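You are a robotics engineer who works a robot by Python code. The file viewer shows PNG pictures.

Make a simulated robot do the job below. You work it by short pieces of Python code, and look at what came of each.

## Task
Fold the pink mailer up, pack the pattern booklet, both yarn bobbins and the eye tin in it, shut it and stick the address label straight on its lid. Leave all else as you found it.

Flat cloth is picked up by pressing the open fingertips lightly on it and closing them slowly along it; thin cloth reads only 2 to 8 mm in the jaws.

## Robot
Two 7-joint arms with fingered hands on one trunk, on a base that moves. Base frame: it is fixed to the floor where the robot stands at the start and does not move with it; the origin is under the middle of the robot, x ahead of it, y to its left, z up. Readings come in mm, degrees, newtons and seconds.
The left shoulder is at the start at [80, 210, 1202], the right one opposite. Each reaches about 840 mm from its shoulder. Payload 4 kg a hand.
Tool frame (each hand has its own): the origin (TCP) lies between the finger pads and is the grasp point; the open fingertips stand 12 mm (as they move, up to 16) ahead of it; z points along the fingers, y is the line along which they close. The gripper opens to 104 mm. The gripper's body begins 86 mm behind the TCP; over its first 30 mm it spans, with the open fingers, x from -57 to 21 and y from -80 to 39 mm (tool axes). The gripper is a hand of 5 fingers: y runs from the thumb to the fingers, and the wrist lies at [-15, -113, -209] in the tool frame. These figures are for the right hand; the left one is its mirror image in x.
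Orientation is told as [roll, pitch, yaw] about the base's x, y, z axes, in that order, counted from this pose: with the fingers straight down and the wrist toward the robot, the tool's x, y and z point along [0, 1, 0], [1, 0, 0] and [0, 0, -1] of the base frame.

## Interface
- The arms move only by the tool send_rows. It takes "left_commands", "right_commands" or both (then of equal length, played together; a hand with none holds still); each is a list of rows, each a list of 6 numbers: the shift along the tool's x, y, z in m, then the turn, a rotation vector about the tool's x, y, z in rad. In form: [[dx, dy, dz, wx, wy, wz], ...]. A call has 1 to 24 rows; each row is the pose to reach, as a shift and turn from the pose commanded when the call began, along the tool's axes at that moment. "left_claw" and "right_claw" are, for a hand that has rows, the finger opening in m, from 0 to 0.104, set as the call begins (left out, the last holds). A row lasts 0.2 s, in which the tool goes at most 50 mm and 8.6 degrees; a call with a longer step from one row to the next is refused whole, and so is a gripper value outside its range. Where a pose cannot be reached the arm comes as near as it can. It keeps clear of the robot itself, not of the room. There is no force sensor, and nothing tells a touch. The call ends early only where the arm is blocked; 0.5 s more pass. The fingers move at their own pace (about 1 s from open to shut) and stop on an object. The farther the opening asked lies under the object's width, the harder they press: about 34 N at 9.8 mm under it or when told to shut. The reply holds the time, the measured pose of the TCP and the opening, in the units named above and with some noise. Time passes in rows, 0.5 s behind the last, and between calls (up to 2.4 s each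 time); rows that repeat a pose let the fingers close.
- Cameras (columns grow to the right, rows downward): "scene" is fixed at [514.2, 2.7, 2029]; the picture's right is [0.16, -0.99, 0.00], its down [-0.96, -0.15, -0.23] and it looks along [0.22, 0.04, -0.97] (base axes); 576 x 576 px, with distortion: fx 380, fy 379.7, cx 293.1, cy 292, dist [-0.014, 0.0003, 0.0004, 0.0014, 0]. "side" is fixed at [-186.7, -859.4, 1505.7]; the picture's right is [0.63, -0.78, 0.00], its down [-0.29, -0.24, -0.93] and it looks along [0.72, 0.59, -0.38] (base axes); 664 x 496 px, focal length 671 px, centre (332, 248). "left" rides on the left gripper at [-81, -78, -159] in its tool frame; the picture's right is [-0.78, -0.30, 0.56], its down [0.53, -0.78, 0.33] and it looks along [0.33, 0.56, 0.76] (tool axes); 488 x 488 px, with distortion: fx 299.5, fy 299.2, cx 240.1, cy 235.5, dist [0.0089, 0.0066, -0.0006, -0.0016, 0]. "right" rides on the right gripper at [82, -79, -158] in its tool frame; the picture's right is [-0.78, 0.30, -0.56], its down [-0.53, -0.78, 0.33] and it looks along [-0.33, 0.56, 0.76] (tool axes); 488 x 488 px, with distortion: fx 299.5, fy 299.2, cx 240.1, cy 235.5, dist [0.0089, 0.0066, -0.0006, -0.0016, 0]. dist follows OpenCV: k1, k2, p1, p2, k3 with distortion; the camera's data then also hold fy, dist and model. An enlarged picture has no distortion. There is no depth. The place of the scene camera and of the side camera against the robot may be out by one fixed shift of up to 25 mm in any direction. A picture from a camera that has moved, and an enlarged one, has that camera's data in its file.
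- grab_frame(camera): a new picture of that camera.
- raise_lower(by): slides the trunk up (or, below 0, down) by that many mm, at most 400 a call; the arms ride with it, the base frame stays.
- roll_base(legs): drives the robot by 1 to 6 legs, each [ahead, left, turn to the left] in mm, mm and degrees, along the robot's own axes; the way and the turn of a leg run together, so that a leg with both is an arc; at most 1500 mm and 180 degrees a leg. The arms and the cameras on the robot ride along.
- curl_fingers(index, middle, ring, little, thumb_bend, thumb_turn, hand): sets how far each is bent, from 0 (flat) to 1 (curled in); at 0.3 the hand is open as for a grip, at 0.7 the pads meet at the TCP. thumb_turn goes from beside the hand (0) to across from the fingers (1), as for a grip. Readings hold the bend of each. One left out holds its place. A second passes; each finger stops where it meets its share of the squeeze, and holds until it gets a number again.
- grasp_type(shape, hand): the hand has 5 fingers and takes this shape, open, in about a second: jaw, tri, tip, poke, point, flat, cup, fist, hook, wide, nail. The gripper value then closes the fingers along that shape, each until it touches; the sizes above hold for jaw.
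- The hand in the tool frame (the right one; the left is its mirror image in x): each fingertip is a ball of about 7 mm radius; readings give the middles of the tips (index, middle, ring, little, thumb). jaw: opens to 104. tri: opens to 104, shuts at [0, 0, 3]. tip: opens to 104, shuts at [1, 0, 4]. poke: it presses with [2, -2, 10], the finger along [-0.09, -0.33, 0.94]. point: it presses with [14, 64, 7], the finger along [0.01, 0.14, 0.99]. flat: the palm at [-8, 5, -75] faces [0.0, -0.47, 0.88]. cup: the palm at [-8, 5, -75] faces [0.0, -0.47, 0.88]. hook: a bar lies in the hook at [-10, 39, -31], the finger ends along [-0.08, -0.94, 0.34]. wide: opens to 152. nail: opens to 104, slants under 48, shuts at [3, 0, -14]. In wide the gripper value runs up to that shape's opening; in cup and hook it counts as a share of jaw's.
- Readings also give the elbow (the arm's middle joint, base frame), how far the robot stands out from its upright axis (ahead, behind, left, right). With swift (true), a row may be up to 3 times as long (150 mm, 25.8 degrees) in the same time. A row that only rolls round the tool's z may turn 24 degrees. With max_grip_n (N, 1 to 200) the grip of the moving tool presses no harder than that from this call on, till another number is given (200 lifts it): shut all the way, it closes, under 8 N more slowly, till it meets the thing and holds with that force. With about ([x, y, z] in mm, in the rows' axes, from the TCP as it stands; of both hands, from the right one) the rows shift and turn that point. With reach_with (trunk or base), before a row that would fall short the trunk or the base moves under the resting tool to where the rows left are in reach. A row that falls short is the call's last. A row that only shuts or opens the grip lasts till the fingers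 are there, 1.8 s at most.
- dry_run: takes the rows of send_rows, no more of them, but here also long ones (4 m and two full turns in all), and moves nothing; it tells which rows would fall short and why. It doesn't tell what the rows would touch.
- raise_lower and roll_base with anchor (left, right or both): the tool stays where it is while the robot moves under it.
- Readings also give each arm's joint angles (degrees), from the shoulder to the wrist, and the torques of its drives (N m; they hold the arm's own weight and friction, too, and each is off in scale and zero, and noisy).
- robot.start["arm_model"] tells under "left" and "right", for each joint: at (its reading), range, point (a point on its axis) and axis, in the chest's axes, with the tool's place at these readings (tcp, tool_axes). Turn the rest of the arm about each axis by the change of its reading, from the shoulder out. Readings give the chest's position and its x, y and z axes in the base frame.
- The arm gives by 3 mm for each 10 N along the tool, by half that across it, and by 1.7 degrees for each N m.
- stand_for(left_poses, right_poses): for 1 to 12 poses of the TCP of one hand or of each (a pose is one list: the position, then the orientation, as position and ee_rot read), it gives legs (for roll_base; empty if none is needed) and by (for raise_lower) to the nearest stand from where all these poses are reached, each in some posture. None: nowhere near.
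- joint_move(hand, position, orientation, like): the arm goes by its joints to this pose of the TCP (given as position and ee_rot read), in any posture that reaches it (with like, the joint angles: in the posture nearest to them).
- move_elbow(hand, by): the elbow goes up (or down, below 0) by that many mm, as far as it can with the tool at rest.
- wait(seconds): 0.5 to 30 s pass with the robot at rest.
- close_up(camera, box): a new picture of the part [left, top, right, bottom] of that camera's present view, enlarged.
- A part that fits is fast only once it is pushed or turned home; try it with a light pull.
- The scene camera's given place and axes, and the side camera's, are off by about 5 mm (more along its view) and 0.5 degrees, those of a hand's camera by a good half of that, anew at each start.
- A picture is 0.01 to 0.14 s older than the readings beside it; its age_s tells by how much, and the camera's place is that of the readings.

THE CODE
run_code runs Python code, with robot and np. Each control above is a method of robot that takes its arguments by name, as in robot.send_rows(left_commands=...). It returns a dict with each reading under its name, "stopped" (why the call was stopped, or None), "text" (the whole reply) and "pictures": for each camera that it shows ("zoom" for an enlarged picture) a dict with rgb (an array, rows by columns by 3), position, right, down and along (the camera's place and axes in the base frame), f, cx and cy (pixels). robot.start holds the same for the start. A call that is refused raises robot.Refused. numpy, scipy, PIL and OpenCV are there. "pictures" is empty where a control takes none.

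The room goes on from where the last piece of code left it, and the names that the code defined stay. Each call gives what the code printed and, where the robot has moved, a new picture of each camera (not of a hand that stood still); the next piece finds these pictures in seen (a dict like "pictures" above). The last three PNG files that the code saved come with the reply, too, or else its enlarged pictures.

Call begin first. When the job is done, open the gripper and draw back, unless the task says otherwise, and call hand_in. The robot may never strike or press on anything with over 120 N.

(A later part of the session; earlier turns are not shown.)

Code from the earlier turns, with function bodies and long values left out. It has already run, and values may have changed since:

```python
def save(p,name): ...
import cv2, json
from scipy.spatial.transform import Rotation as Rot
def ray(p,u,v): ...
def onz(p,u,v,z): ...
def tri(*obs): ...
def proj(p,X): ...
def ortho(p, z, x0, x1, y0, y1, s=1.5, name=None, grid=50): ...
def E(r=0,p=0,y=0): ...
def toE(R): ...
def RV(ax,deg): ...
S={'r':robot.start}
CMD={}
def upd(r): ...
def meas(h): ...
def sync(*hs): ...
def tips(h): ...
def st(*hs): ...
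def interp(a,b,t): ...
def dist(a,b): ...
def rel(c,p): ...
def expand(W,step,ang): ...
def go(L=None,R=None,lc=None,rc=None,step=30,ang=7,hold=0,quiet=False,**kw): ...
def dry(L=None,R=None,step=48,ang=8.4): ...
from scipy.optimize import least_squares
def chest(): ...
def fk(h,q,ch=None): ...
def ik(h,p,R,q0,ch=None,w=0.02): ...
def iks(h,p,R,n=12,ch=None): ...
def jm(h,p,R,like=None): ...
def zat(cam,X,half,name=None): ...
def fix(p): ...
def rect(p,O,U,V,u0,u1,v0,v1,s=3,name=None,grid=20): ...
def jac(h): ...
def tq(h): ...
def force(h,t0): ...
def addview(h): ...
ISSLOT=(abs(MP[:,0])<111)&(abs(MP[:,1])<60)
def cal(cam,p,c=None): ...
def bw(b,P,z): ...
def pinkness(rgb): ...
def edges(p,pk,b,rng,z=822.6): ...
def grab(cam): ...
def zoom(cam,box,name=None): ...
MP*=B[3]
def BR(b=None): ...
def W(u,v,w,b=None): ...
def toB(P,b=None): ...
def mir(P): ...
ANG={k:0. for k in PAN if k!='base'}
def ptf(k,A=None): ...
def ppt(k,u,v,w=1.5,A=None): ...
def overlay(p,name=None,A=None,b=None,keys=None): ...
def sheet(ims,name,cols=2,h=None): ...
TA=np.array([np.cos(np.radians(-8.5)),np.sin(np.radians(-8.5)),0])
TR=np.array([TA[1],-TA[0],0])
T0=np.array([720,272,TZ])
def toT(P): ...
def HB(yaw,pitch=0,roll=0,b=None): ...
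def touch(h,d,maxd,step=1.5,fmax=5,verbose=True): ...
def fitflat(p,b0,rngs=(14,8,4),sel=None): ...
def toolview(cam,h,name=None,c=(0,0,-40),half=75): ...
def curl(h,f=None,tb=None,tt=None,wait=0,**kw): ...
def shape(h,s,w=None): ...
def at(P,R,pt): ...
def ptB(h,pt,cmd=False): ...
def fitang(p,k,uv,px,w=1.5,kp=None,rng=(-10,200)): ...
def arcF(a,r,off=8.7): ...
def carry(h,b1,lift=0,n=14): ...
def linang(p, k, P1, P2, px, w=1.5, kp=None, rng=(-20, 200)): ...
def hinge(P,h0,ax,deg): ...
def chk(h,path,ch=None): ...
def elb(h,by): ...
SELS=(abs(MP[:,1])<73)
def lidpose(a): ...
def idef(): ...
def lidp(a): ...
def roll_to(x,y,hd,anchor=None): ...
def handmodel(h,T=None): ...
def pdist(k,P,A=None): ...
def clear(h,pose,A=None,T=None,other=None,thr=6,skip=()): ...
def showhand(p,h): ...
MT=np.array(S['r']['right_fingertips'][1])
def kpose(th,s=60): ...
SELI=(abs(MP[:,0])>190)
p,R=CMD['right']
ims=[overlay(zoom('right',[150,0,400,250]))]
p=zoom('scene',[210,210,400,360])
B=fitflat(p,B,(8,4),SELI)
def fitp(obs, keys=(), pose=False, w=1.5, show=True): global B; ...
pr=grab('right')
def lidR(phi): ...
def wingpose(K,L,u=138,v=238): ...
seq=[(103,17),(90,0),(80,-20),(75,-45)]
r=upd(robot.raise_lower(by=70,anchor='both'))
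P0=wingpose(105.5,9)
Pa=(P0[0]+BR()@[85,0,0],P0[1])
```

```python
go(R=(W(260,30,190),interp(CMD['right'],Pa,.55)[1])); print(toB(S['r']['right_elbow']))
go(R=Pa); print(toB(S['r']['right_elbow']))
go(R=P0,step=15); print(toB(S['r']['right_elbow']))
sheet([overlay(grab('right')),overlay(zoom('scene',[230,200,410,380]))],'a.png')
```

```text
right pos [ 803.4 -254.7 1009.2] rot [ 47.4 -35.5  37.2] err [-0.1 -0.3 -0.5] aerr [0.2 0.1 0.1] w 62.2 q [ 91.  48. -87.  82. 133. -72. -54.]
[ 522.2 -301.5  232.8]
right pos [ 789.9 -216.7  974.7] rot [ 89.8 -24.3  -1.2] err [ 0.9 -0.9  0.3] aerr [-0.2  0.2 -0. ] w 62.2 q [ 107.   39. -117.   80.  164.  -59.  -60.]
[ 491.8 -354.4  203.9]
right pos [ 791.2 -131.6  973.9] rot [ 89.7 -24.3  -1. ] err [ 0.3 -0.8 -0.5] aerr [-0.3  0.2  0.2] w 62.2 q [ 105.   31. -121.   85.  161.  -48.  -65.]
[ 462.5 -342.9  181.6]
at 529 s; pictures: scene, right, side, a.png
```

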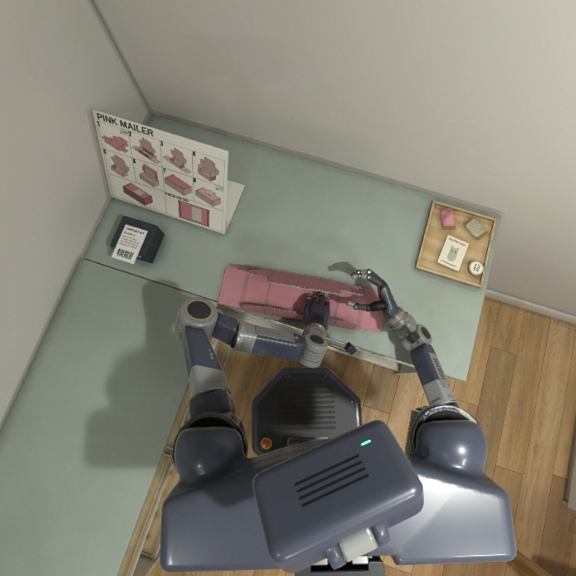

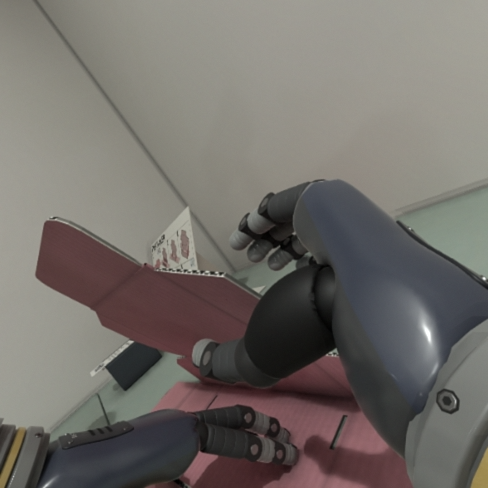

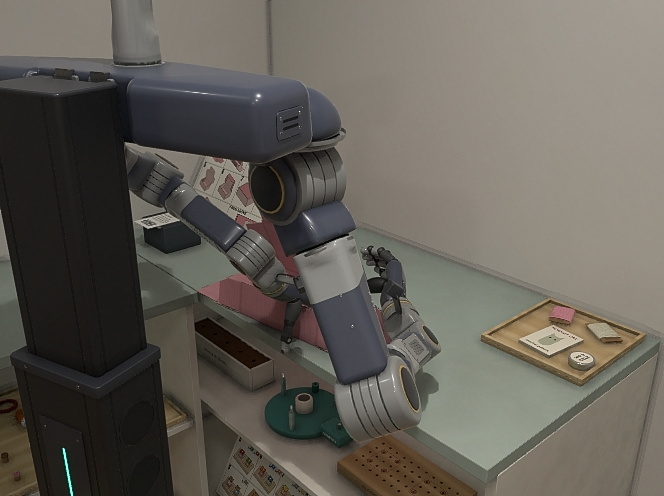

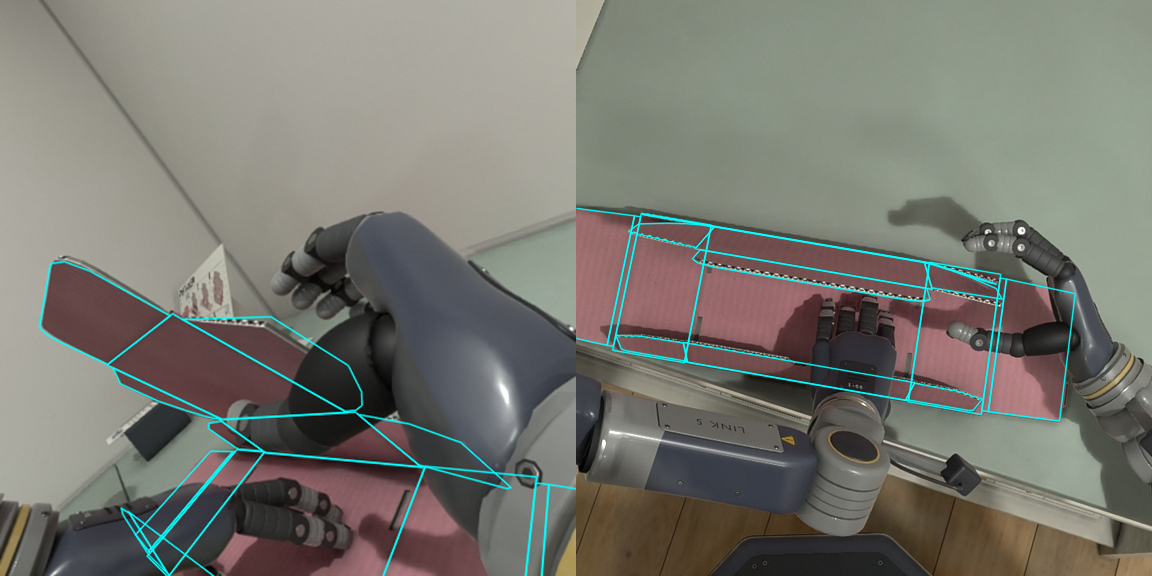

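```python
wp=lambda K,L: wingpose(K,L,130,240)
go(R=wp(105.5,9),quiet=True); go(rc=0,hold=3,max_grip_n=25); print(S['r']['right_fingertips'])
ims=[]
def klpath(a,b,n=8): return [wp(*(np.array(a)+(np.array(b)-np.array(a))*t)) for t in np.linspace(0,1,n+1)[1:]]
prev=(105.5,9)
for s in ((92,-12),(85,-38)):
    go(R=klpath(prev,s)); prev=s; ANG.update(K=s[0],L=s[1]); print(S['r']['right_fingertips'])
    ims+=[overlay(grab('left')),overlay(zoom('scene',[230,200,410,380]))]
sheet(ims,'a.png')
```

```text
right pos [ 790.5 -121.5  976.1] rot [ 89.9 -24.6  -1.2] err [ 0.3  1.4 -0.1] aerr [-0.1 -0.1  0. ] w 0.0 q [ 105.   30. -122.   86.  160.  -47.  -65.]
[[4.8, 3.9, 3.7], [-13.5, 2.3, 4.1], [-28.2, 2.1, 0.0], [-43.0, 2.3, -11.7], [-0.1, -9.3, 3.3]]
right pos [ 863.2 -123.9  985.6] rot [89.8  9.8 -1.5] err [ 1.3  0.6 -0.1] aerr [-0.2 -0.2 -0.2] w 0.0 q [  85.   41. -107.   91.  139.  -23.   -5.]
[[5.1, 2.1, 3.8], [-13.5, 2.3, 4.1], [-28.0, 2.9, 0.3], [-43.6, 1.1, -12.0], [-0.5, -9.6, 3.5]]
right pos [ 921.5 -126.   962.8] rot [90.1 42.7 -1.5] err [ 3.3 -0.3  0.9] aerr [ 0.1 -0.3 -0.3] w 0.0 q [  64.   63. -107.   80.  138.  -22.   44.]
[[3.3, 3.0, 3.3], [-12.6, 2.3, 4.4], [-28.0, 2.9, 0.3], [-43.4, 1.5, -11.8], [-0.5, -9.6, 3.5]]
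at 538 s; pictures: scene, right, side, a.png
```

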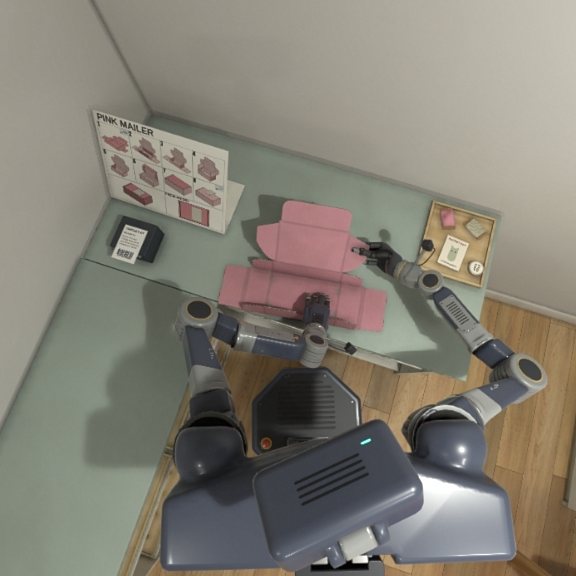

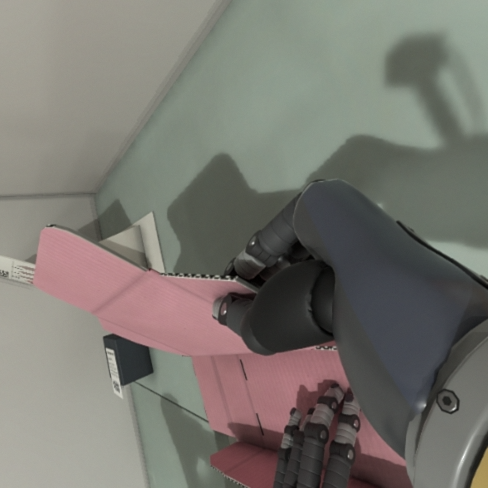

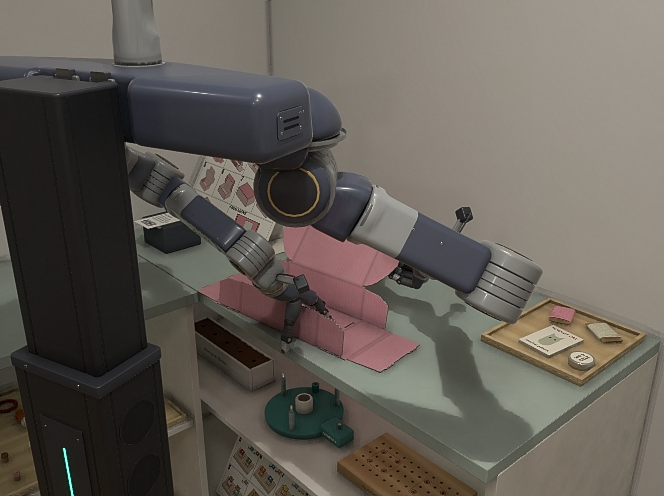

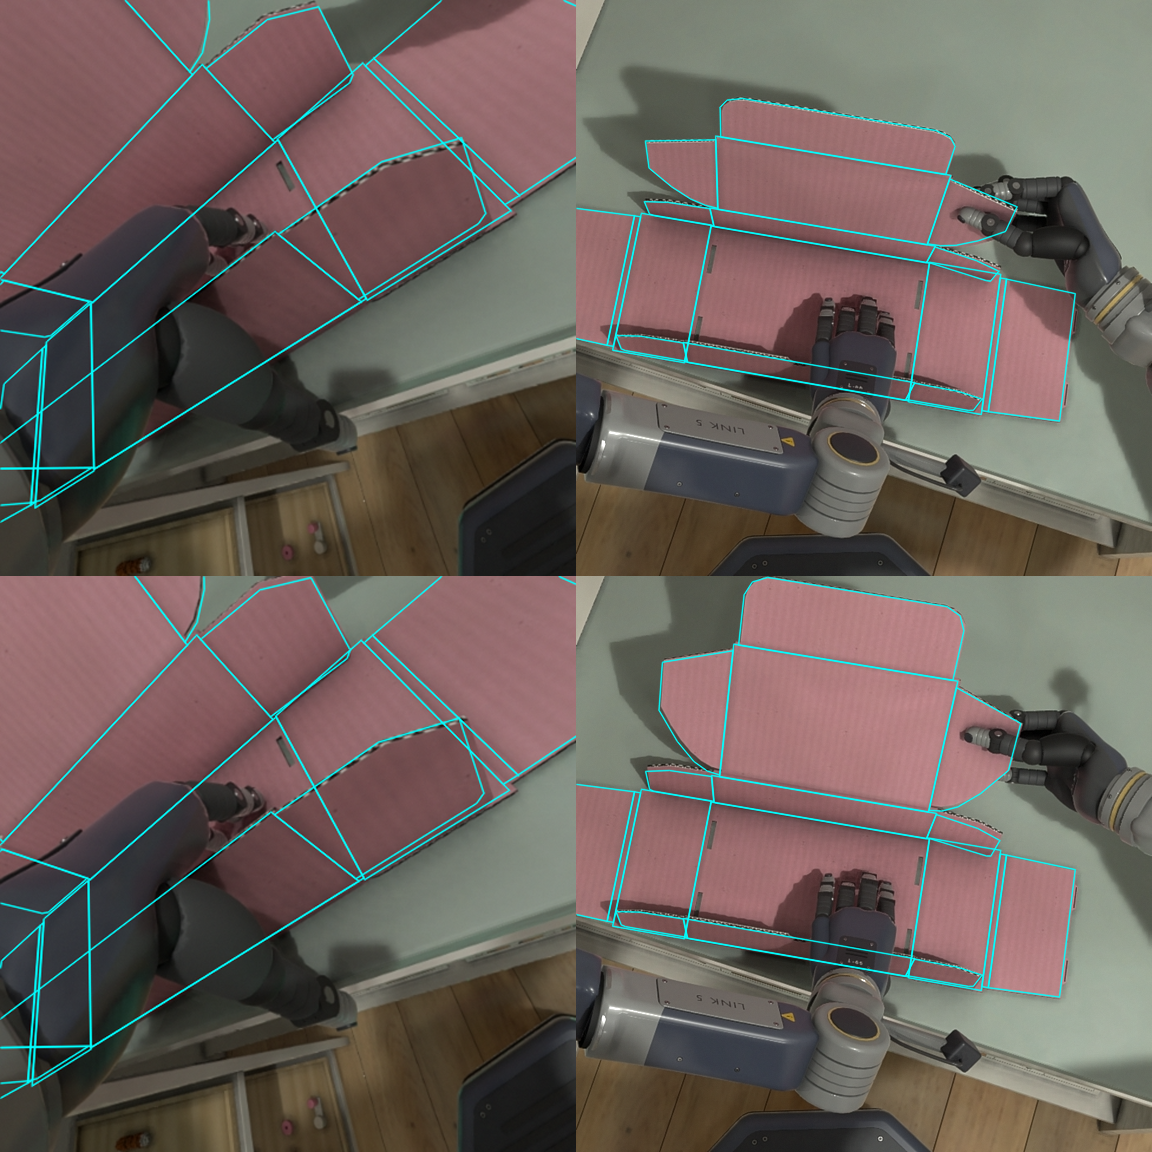

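```python
go(R=klpath(prev,(87,-46),3),hold=2); go(R=klpath((87,-46),(96,-16)))
go(rc=70,hold=3,max_grip_n=200)
ANG.update(K=96,L=-16)
pl=grab('left'); p=zoom('scene',[230,200,410,380]); pr=grab('right')
sheet([overlay(pl),overlay(p),overlay(pr)],'a.png',3)
```

```text
right pos [ 924.9 -126.4  955.6] rot [90.1 48.7 -1.4] err [ 2.5 -0.6  0.5] aerr [ 0.1 -0.3 -0.2] w 0.0 q [  61.   64. -107.   78.  137.  -25.   51.]
right pos [ 856.9 -125.1  984. ] rot [89.8 10.  -1.4] err [ 0.  -0.8 -1.4] aerr [-0.2  0.  -0.1] w 0.0 q [  89.   35. -105.   92.  124.  -28.    5.]
right pos [ 857.6 -123.7  984.4] rot [89.8 10.2 -1.3] err [ 0.7  0.6 -1. ] aerr [-0.2  0.2  0. ] w 70.3 q [  89.   35. -105.   92.  124.  -28.    5.]
at 544 s; pictures: scene, right, left, side, a.png
```

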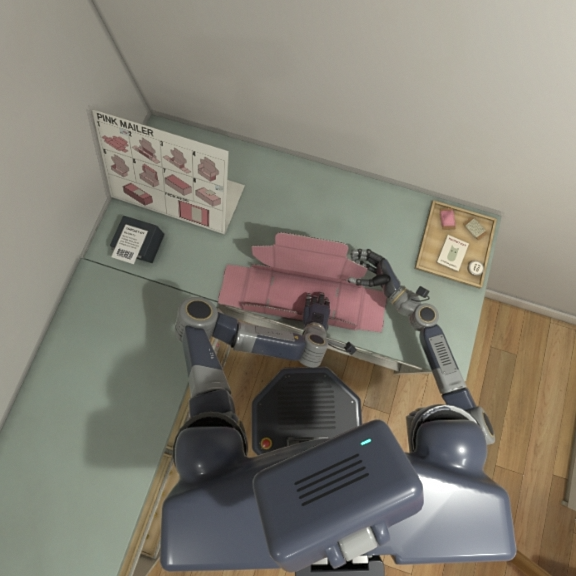

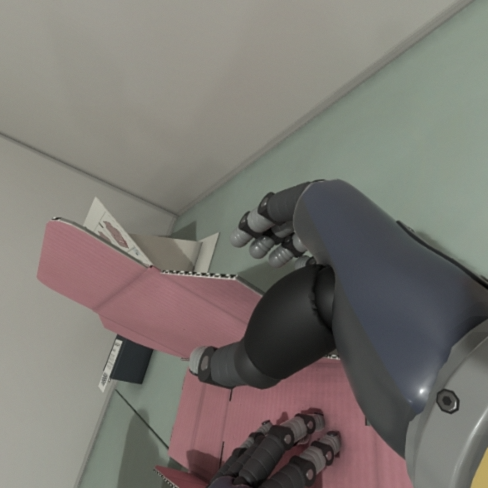

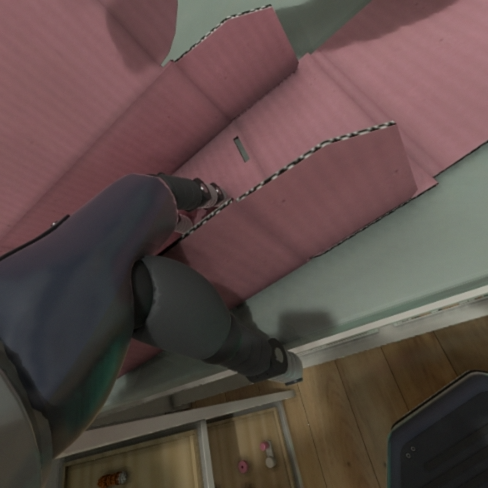

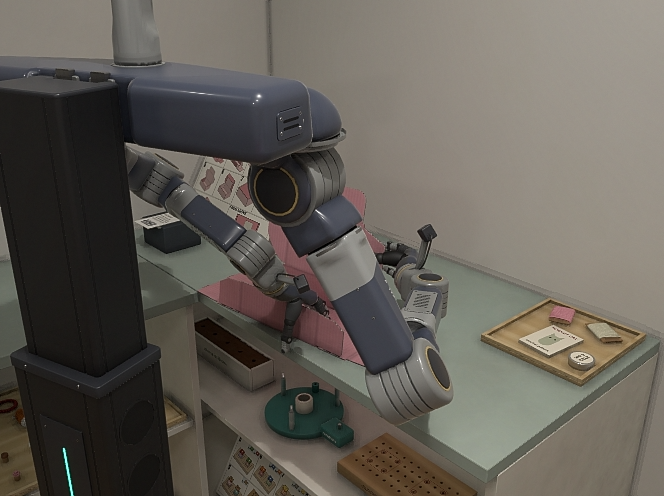

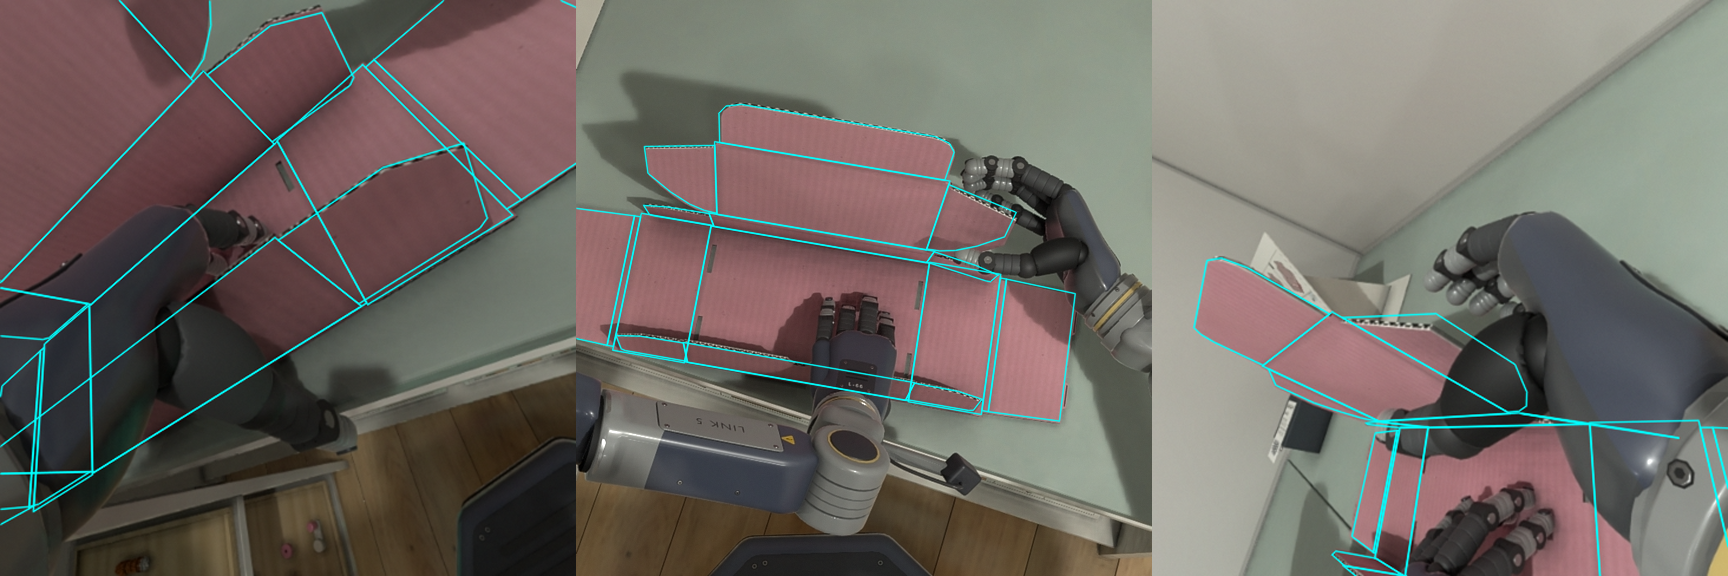

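```python
ANG.update(K=95,L=-15,wr=8,ker=3)
p,R=CMD['right']; go(R=(p+BR()@[100,0,0],R))
go(R=(W(330,0,170),HB(85,0))); print(toB(S['r']['right_elbow']))
sync('left'); p,R=CMD['left']; go(L=(p+[0,0,100],R))
shape('left','jaw',104)
go(L=[(W(-30,-50,170),HB(-50,0)),(W(-45,-15,130),HB(-85,-1))])
p=zoom('scene',[210,210,400,360]); B=fitflat(p,B,(8,4),SELI)
go(L=[(W(-45,-15,20),HB(-85,-1))]); go(L=(W(-45,-15,7),HB(-85,-1)),step=4)
shape('right','point'); curl('right',f=[0.03,None,None,None],wait=.5)
IT=np.array(S['r']['right_fingertips'][0])
def earpt(m,sg,e,r=54,w=36):
    # m=+1 right, -1 left; sg=+1 back ear, -1 front ear; fingertip centre behind the ear at fold e
    e=np.radians(e); return (m*(110.5+r*np.cos(e)+9*np.sin(e)),sg*(70.5-r*np.sin(e)+9*np.cos(e)),w)
Re=HB(88,0)
for sg,k in ((1,'ker'),(-1,'fer')):
    for e in (0,45,90,125): print(k,e,clear('right',at(W(*earpt(1,sg,e)),Re,IT),{**ANG,k:e},other=CMD['left']))
chk('right',[at(W(*earpt(1,1,-8)),Re,IT),at(W(*earpt(1,-1,-8)),Re,IT)])
```

```text
right pos [ 854.5 -225.2  986.1] rot [89.8 10.2 -1.4] err [-0.1 -0.9  0.7] aerr [-0.2  0.2 -0.1] w 70.3 q [  98.   40. -100.   86.  130.  -44.    1.]
right pos [ 772.5 -323.5  988.8] rot [ 0.2  0.1 83.7] err [ 0.5  0.2 -0.9] aerr [-0.1  0.2 -0. ] w 70.3 q [ 86.  72. -86.  99. 105. -79. -63.]
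[ 578.  -259.9  339.2]
left pos [712.5 -58.4 920.1] rot [ 0.   3.1 -2.5] err [ 0.8  2.8 -6.4] aerr [0.  2.5 0.1] w 122.1 q [  14.   71. -105.  111.   32.  -84.   92.]
left jaw [[-5.9, 57.9, 2.2], [10.8, 58.9, 4.0], [28.0, 60.0, 0.3], [43.4, 56.5, -18.6], [-0.1, -59.2, 1.2]]
left pos [764.9  55.1 940.5] rot [ -2.1  -1.2 -86. ] err [-0.4  3.5 -9.2] aerr [-0.3  2.1  0.2] w 96.5 q [ 40.  78. -99.  85. 113. -60. -62.]
fit [779.    5.6  -1.6] 38 0.11
left pos [760.1  55.4 831.6] rot [ -2.1  -1.1 -86.3] err [-5.2  4.4 -8.1] aerr [-0.2  2.1  0.3] w 95.7 q [  38.   65. -105.   74.  108.  -54.  -72.]
left pos [759.9  53.6 831.4] rot [ -1.5  -2.4 -86.3] err [-5.4  2.6  4.7] aerr [-1.5  1.4  0.3] w 93.5 q [  39.   64. -104.   74.  108.  -54.  -74.]
right point [[13.8, 62.7, 0.2], [-8.6, -6.6, -58.2], [-24.2, -9.5, -62.1], [-37.3, -9.6, -66.9], [18.5, 31.0, -26.8]]
right [0.03, 1.0, 1.0, 1.0, 0.98, 0.87] [[10.5, 93.5, -21.0], [-8.6, -6.6, -58.2], [-24.2, -9.5, -62.1], [-37.3, -9.6, -66.9], [17.7, 29.8, -27.2]]
ker 0 ker:idx 2
ker 45 ker:idx 1
ker 90 ker:idx 0
ker 125 ker:idx -1, wr:palm -0
fer 0 fer:idx 2
fer 45 fer:idx 1
fer 90 fer:idx 0
fer 125 fer:idx -1
right [ 57.  50. -77.  66.  85. -73. -77.] e 0.0 mg 42 elbow [ 478. -175.  241.]
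right [  86.   67. -123.  104.   93.  -45.  -65.] e 0.0 mg 21 elbow [ 577. -260.  329.]
at 563 s; pictures: scene, right, left, side, 623_zoom.png
```

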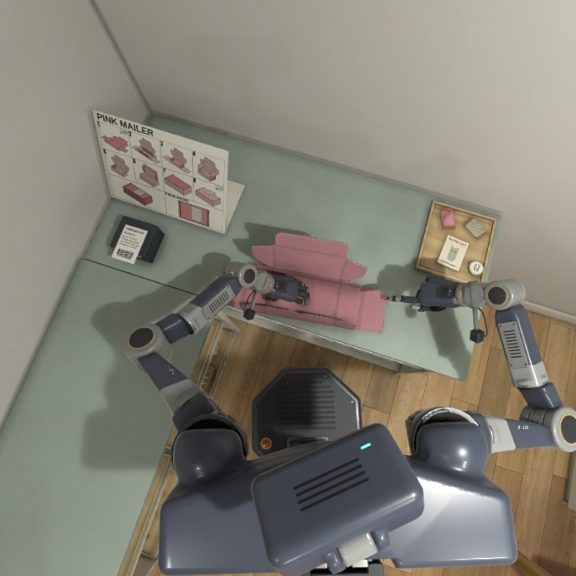

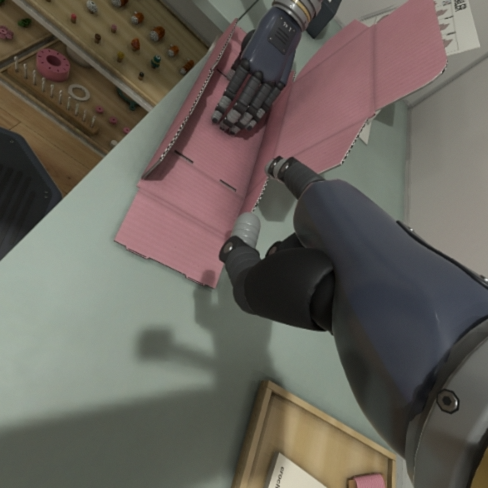

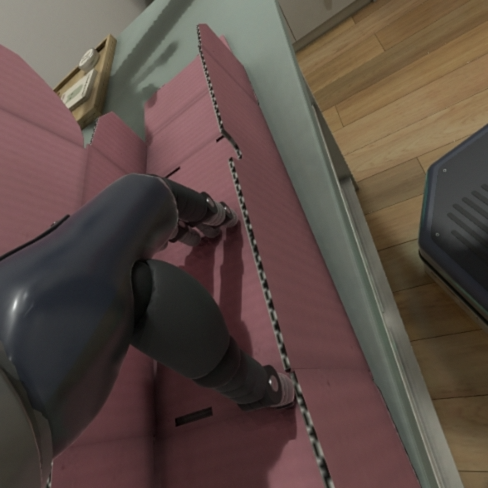

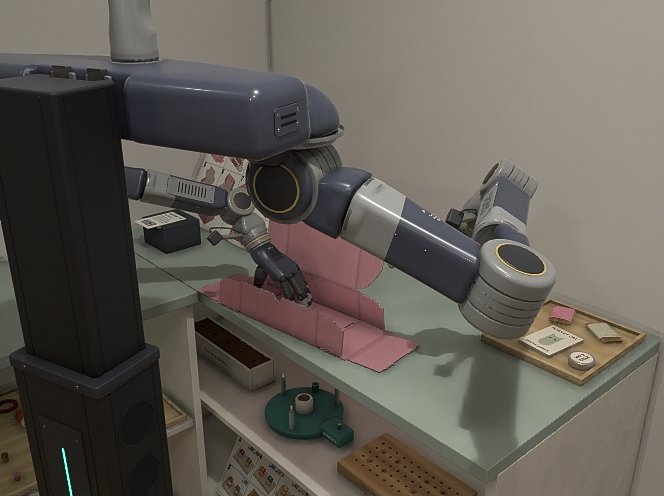

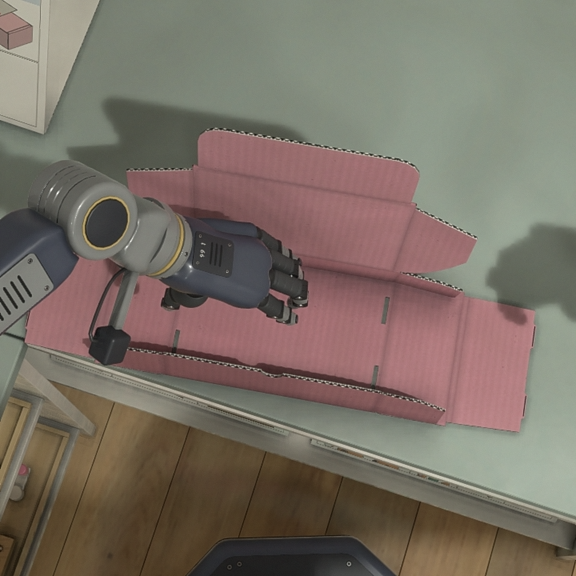

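```python
p,R=CMD['left']; go(L=(p+[0,0,35],R),hold=1,quiet=True); 
def sync_avg(h,n=3):
    ps=[];qs=[]
    for i in range(n): upd(robot.wait(seconds=.5)); a,b=meas(h); ps.append(a); qs.append(b)
    CMD[h]=(np.mean(ps,0),Rot.from_matrix(qs).mean().as_matrix())
sync_avg('left'); sync_avg('right',2)
go(L=[(W(-45,-12,20),HB(-85,-1))]); go(L=(W(-45,-12,8),HB(-85,-1)),step=4)
def earpath(m,sg,es,yaw0=88,yaw1=74):
    tp=IT if m==1 else ITL
    return [at(W(*earpt(m,sg,e)),HB(m*(np.interp(e,[30,110],[yaw0,yaw1]) if sg==1 else yaw0),0),tp) for e in es]
for e in (60,90,125): print(clear('right',earpath(1,1,[e])[0],{**ANG,'ker':e},other=CMD['left']))
go(R=[at(W(230,85,80),Re,IT),at(W(200,88,36),Re,IT)]+earpath(1,1,[-8]))
go(R=earpath(1,1,range(0,126,5)),hold=1)
ANG['ker']=125; ims=[overlay(zoom('scene',[280,240,380,340]))]
go(R=earpath(1,1,range(118,55,-8))); ANG['ker']=85
p=zoom('scene',[280,240,380,340]); ims+=[overlay(p),overlay(grab('left'))]; sheet(ims,'a.png',3)
```

```text
left pos [769.8  50.7 840.5] rot [  0.3  -1.3 -86.3] err [ 1.5 -0.3  0.8] aerr [-0.3 -0.3  0.3] w 102.9 q [  38.   66. -105.   76.  108.  -52.  -71.]
left pos [769.6  50.8 833. ] rot [  0.4  -1.6 -86.2] err [ 1.3 -0.2  5.3] aerr [-0.6 -0.4  0.4] w 102.7 q [  38.   65. -105.   74.  107.  -51.  -73.]
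ker:idx 1
ker:idx 0
ker:idx -1
right pos [ 864.5 -253.   837.3] rot [-0.5  0.  86.8] err [-1.5  0.4  2.6] aerr [-0.  -0.5  0.4] w 48.1 q [ 60.  59. -91.  69.  98. -65. -77.]
right pos [ 777.4 -175.4  837.1] rot [-0.2 -0.3 72.1] err [-2.  -1.3  2.4] aerr [ 0.2 -0.3 -0.3] w 49.8 q [  72.   51. -105.   97.   71.  -51.  -38.]
right pos [ 795.6 -232.6  837.8] rot [-0.1 -0.1 81.2] err [-1.8  0.2  3.1] aerr [ 0.1 -0.1  0.4] w 48.7 q [  74.   55. -101.   88.   88.  -58.  -61.]
at 583 s; pictures: scene, right, left, side, a.png
```

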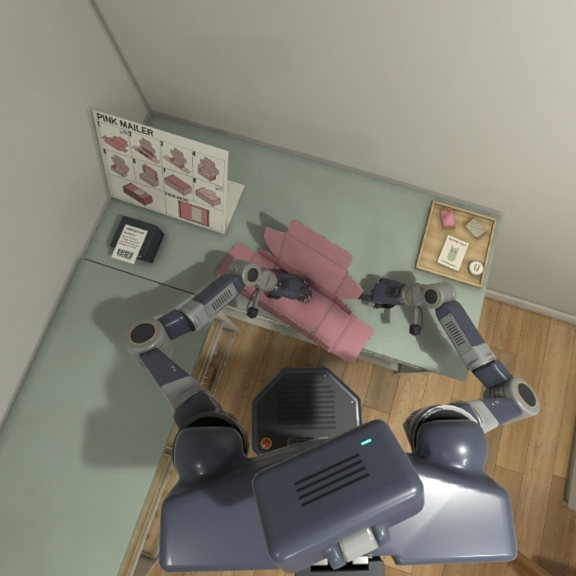

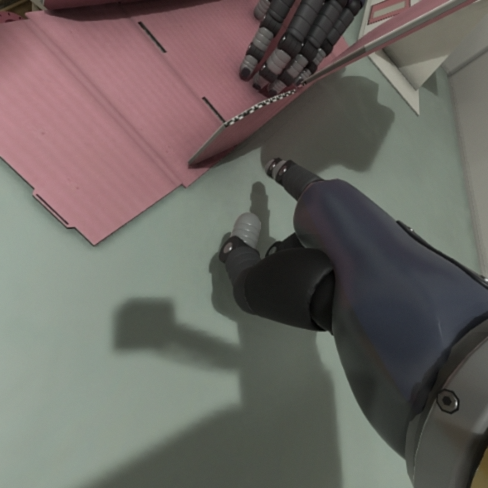

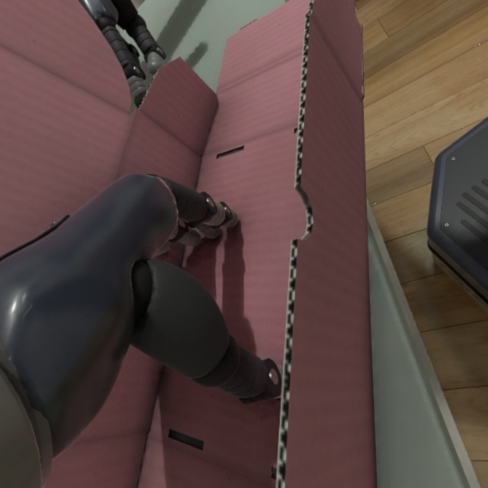

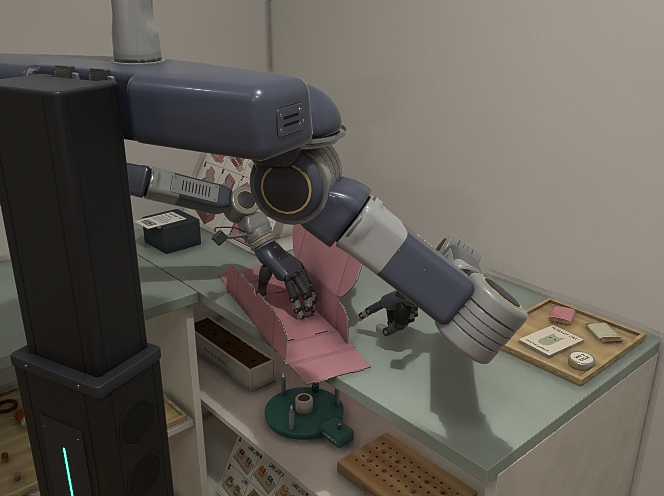

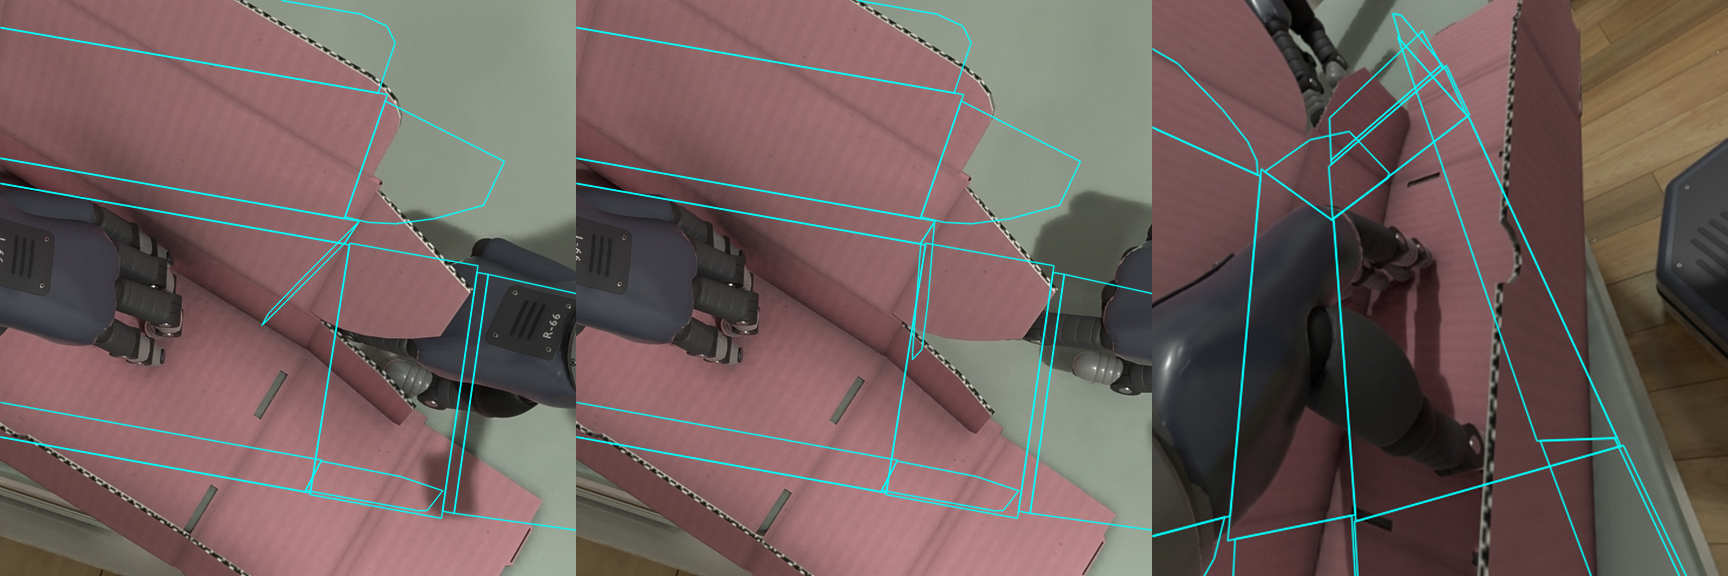

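```python
ANG.update(ker=12)
p,R=CMD['right']; go(R=[(p+BR()@[40,0,20],R),(p+BR()@[60,0,120],R)])
p,R=CMD['left']; go(L=[(p+[0,0,110],R),(p+[-60,150,150],HB(-60,0))])
p=zoom('scene',[200,205,390,395]); B=fitflat(p,[750,12,-22],(30,20,12,8,4),SELS&((abs(MP[:,0])>190)|ISSLOT)); print(toT(W(0,0,0)),toT(W(114,-72,0)))
pc=grab('scene')
sheet([overlay(p),overlay(grab('right')),cv2.resize(pc['rgb'][100:280,85:265],None,fx=3,fy=3,interpolation=cv2.INTER_CUBIC)],'a.png',3)
```

```text
right pos [ 793.8 -293.7  957. ] rot [-0.2 -0.1 81.1] err [-2.  -0.9  2.3] aerr [ 0.1 -0.2  0.3] w 48.7 q [ 80.  69. -90.  97. 100. -71. -59.]
left pos [709.9 200.7 978.6] rot [ -0.2  -0.4 -61.4] err [ 1.6 -0.3  0.9] aerr [-0.4 -0.   0.2] w 103.2 q [  74.   84. -100.  102.  111.  -56.  -53.]
fit [763.5  35.2 -24.8] 59 0.17
[227.8  78.    0. ] [316.9 -23.1   0. ]
at 589 s; pictures: scene, right, left, side, a.png
```

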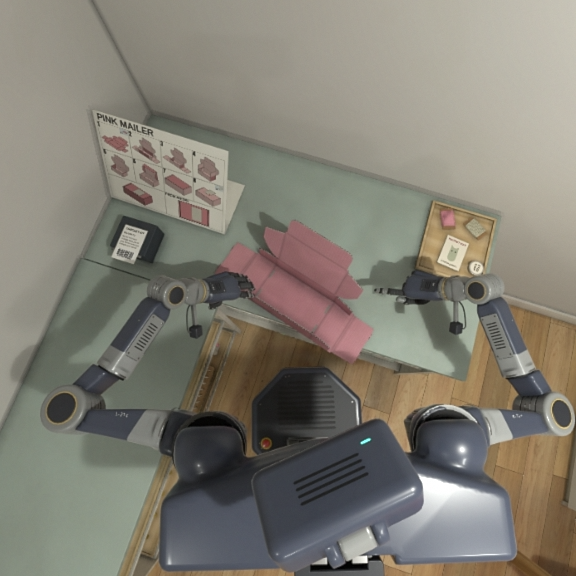

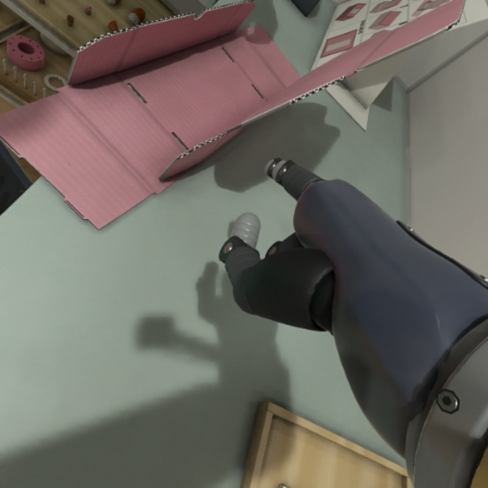

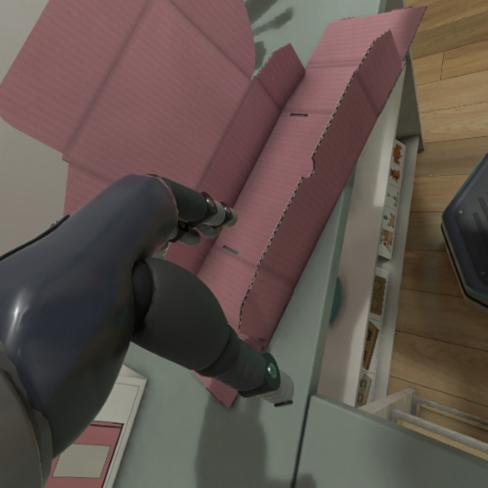

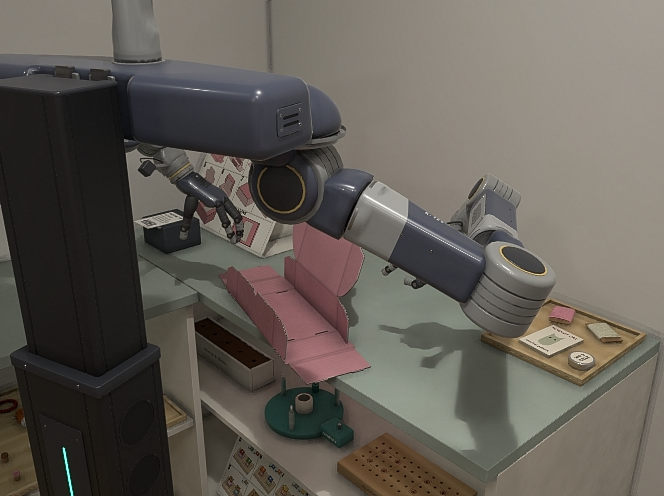

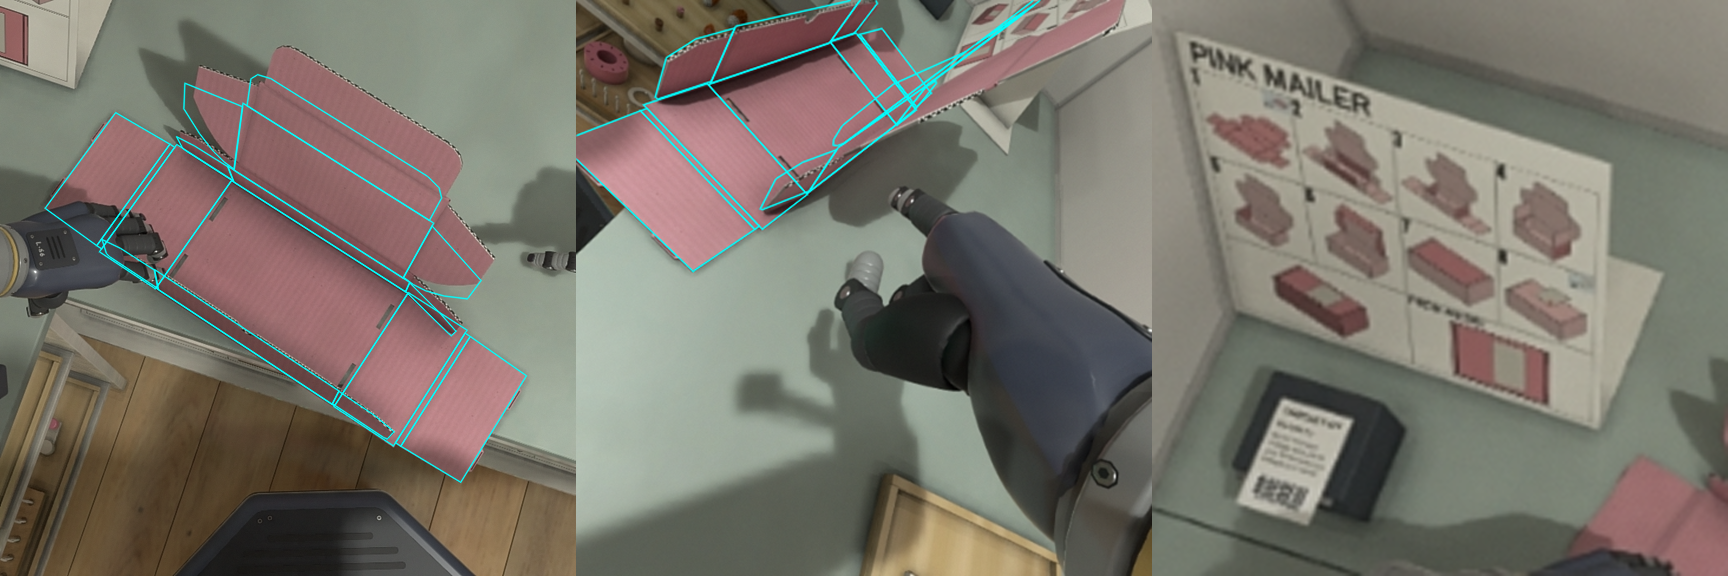

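```python
ANG.update(K=89,L=-21,ker=10,F=95)
go(R=(W(360,120,200),HB(95,0)))
G=ppt('F',-5,-114); Rg=HB(-4,5)
go(L=[(W(-60,-80,170),HB(-10,5)),(W(*G)+[0,0,60],Rg)],lc=44); go(L=(W(*G),Rg))
go(lc=0,hold=3,max_grip_n=25); print(S['r']['left_fingertips'])
Pt=T0+TA*150+TR*340; B1=np.array([Pt[0],Pt[1],-8.5])
Bm=B+[60,-30,8]
go(L=carry('left',B1,1,20))
SEL3=SELS&((abs(MP[:,0])>190)|ISSLOT)
p=zoom('scene',[225,205,425,405]); B=fitflat(p,B1,(30,20,12,8,4),SEL3); print(toT(W(0,0,0))); overlay(p,'a.png');
```

```text
right pos [ 718.8 -341.9 1022.1] rot [-0.3  0.  70.5] err [-2.3 -0.   2.4] aerr [-0.1 -0.3  0.3] w 48.7 q [102.  74. -86. 114. 105. -76. -51.]
left pos [705.9  68.5 924.9] rot [ -0.2   4.8 -28.5] err [2.3 0.1 2.7] aerr [-0.3 -0.1  0.4] w 43.7 q [  49.   84. -114.  119.   47.  -47.   48.]
left pos [704.8  70.1 864.5] rot [ -0.1   4.7 -28.6] err [1.2 1.7 2.3] aerr [-0.2 -0.2  0.3] w 43.7 q [  50.   74. -122.  112.   36.  -44.   48.]
left pos [704.5  68.5 864.6] rot [ -0.2   4.7 -28.7] err [0.9 0.1 2.4] aerr [-0.3 -0.2  0.2] w 0.0 q [  50.   74. -122.  112.   36.  -43.   48.]
[[-5.3, 5.7, 5.2], [10.4, 6.1, 3.1], [26.7, 4.8, 0.0], [43.1, 2.0, -12.0], [0.0, -6.5, 2.6]]
left pos [753.8 -69.8 864. ] rot [ -0.4   5.  -12.4] err [2.5 1.6 1.8] aerr [-0.4  0.1  0.1] w 0.0 q [  16.   61. -103.   97.   29.  -69.   72.]
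fit [820.2 -83.4  -5.1] 69 0.19
[336.7 151.6   0. ]
at 601 s; pictures: scene, right, left, side, a.png
```

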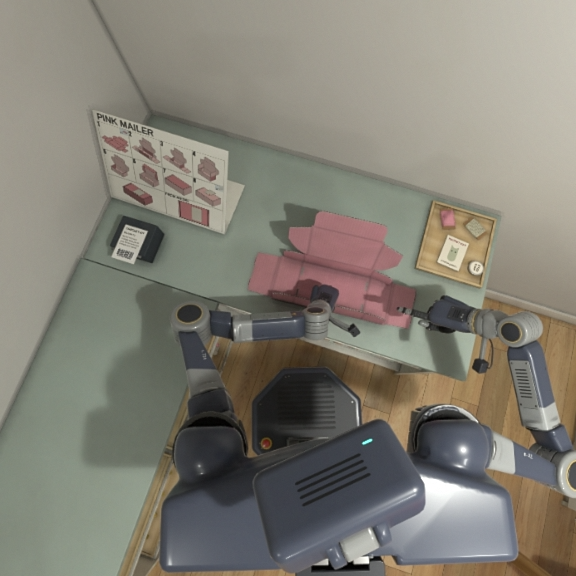

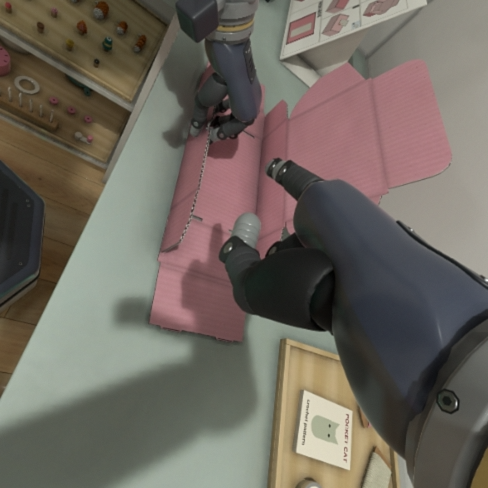

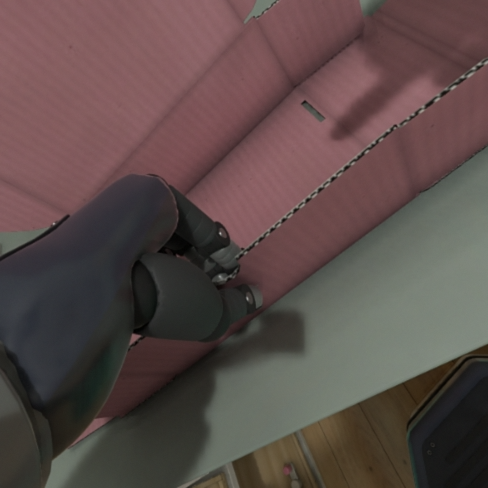

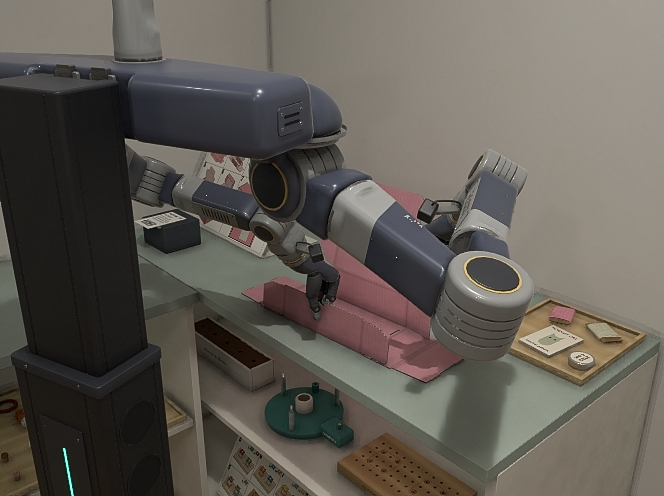

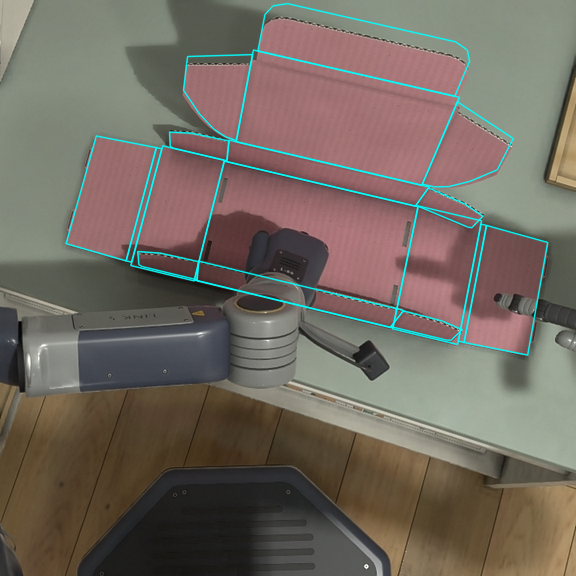

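```python
def rs(*hs):
    for h in hs: jm(h,CMD[h][0],CMD[h][1],S['r'][h+'_joint angles'])
go(lc=44,hold=1,max_grip_n=200,quiet=True)
p,R=CMD['left']; go(L=(p+[0,0,75],R),quiet=True); rs('left','right')
p=zoom('scene',[225,205,425,405]); B=fitflat(p,B,(10,6,4),SEL3)
Rh=HB(0,1)
go(L=[(W(0,0,115),Rh)],lc=84); go(L=(W(0,0,24),Rh),step=15)
go(lc=104,hold=2); print(toB(tips('left')))
go(L=(W(0,0,8),Rh),step=3); print(toB(tips('left')))
ANG.update(K=88,L=-17,F=92)
sheet([overlay(grab('left')),overlay(grab('right')),overlay(zoom('scene',[250,220,410,380]))],'a.png',3)
```

```text
left pos [752.  -71.4 937.2] rot [  0.    5.1 -12.4] err [0.7 0.  0. ] aerr [0.  0.1 0.1] w 42.7 q [ 15.  65. -93. 104.  36. -80.  68.]
right pos [ 721.6 -342.  1019.4] rot [ 0.   0.  70.2] err [ 0.5 -0.1 -0.3] aerr [0. 0. 0.] w 48.7 q [101.  72. -84. 114. 104. -78. -50.]
fit [820.1 -83.2  -5.1] 65 0.25
left pos [819.4 -82.1 935.8] rot [ 0.1  1.3 -5. ] err [-0.7  1.1  1.1] aerr [0.1 0.3 0.1] w 83.5 q [  8.  66. -88.  90.  32. -78.  69.]
left pos [820.5 -82.1 843.3] rot [ 0.1  1.3 -5.1] err [ 0.4  1.1 -0.4] aerr [0.1 0.3 0. ] w 83.5 q [  8.  57. -96.  81.  23. -67.  73.]
left pos [820.6 -82.1 843.6] rot [ 0.1  1.3 -5.1] err [ 0.5  1.1 -0.1] aerr [0.1 0.3 0. ] w 99.0 q [  8.  57. -96.  81.  23. -67.  73.]
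[[  4.8  57.6  19.7]
 [-12.2  60.9  18.7]
 [-29.2  60.8  22.2]
 [-42.5  54.7  40.8]
 [ -0.1 -58.9  25. ]]
left pos [821.  -83.4 834.4] rot [ 0.2 -0.1 -5. ] err [ 0.9 -0.2  6.7] aerr [ 0.1 -1.1  0.1] w 97.9 q [  8.  56. -97.  80.  21. -65.  74.]
[[  5.9  58.2  11.9]
 [-11.4  58.6  10.4]
 [-28.1  61.3  14.5]
 [-42.7  57.3  34.5]
 [  0.2 -60.1  14.8]]
at 612 s; pictures: scene, left, side, a.png
```

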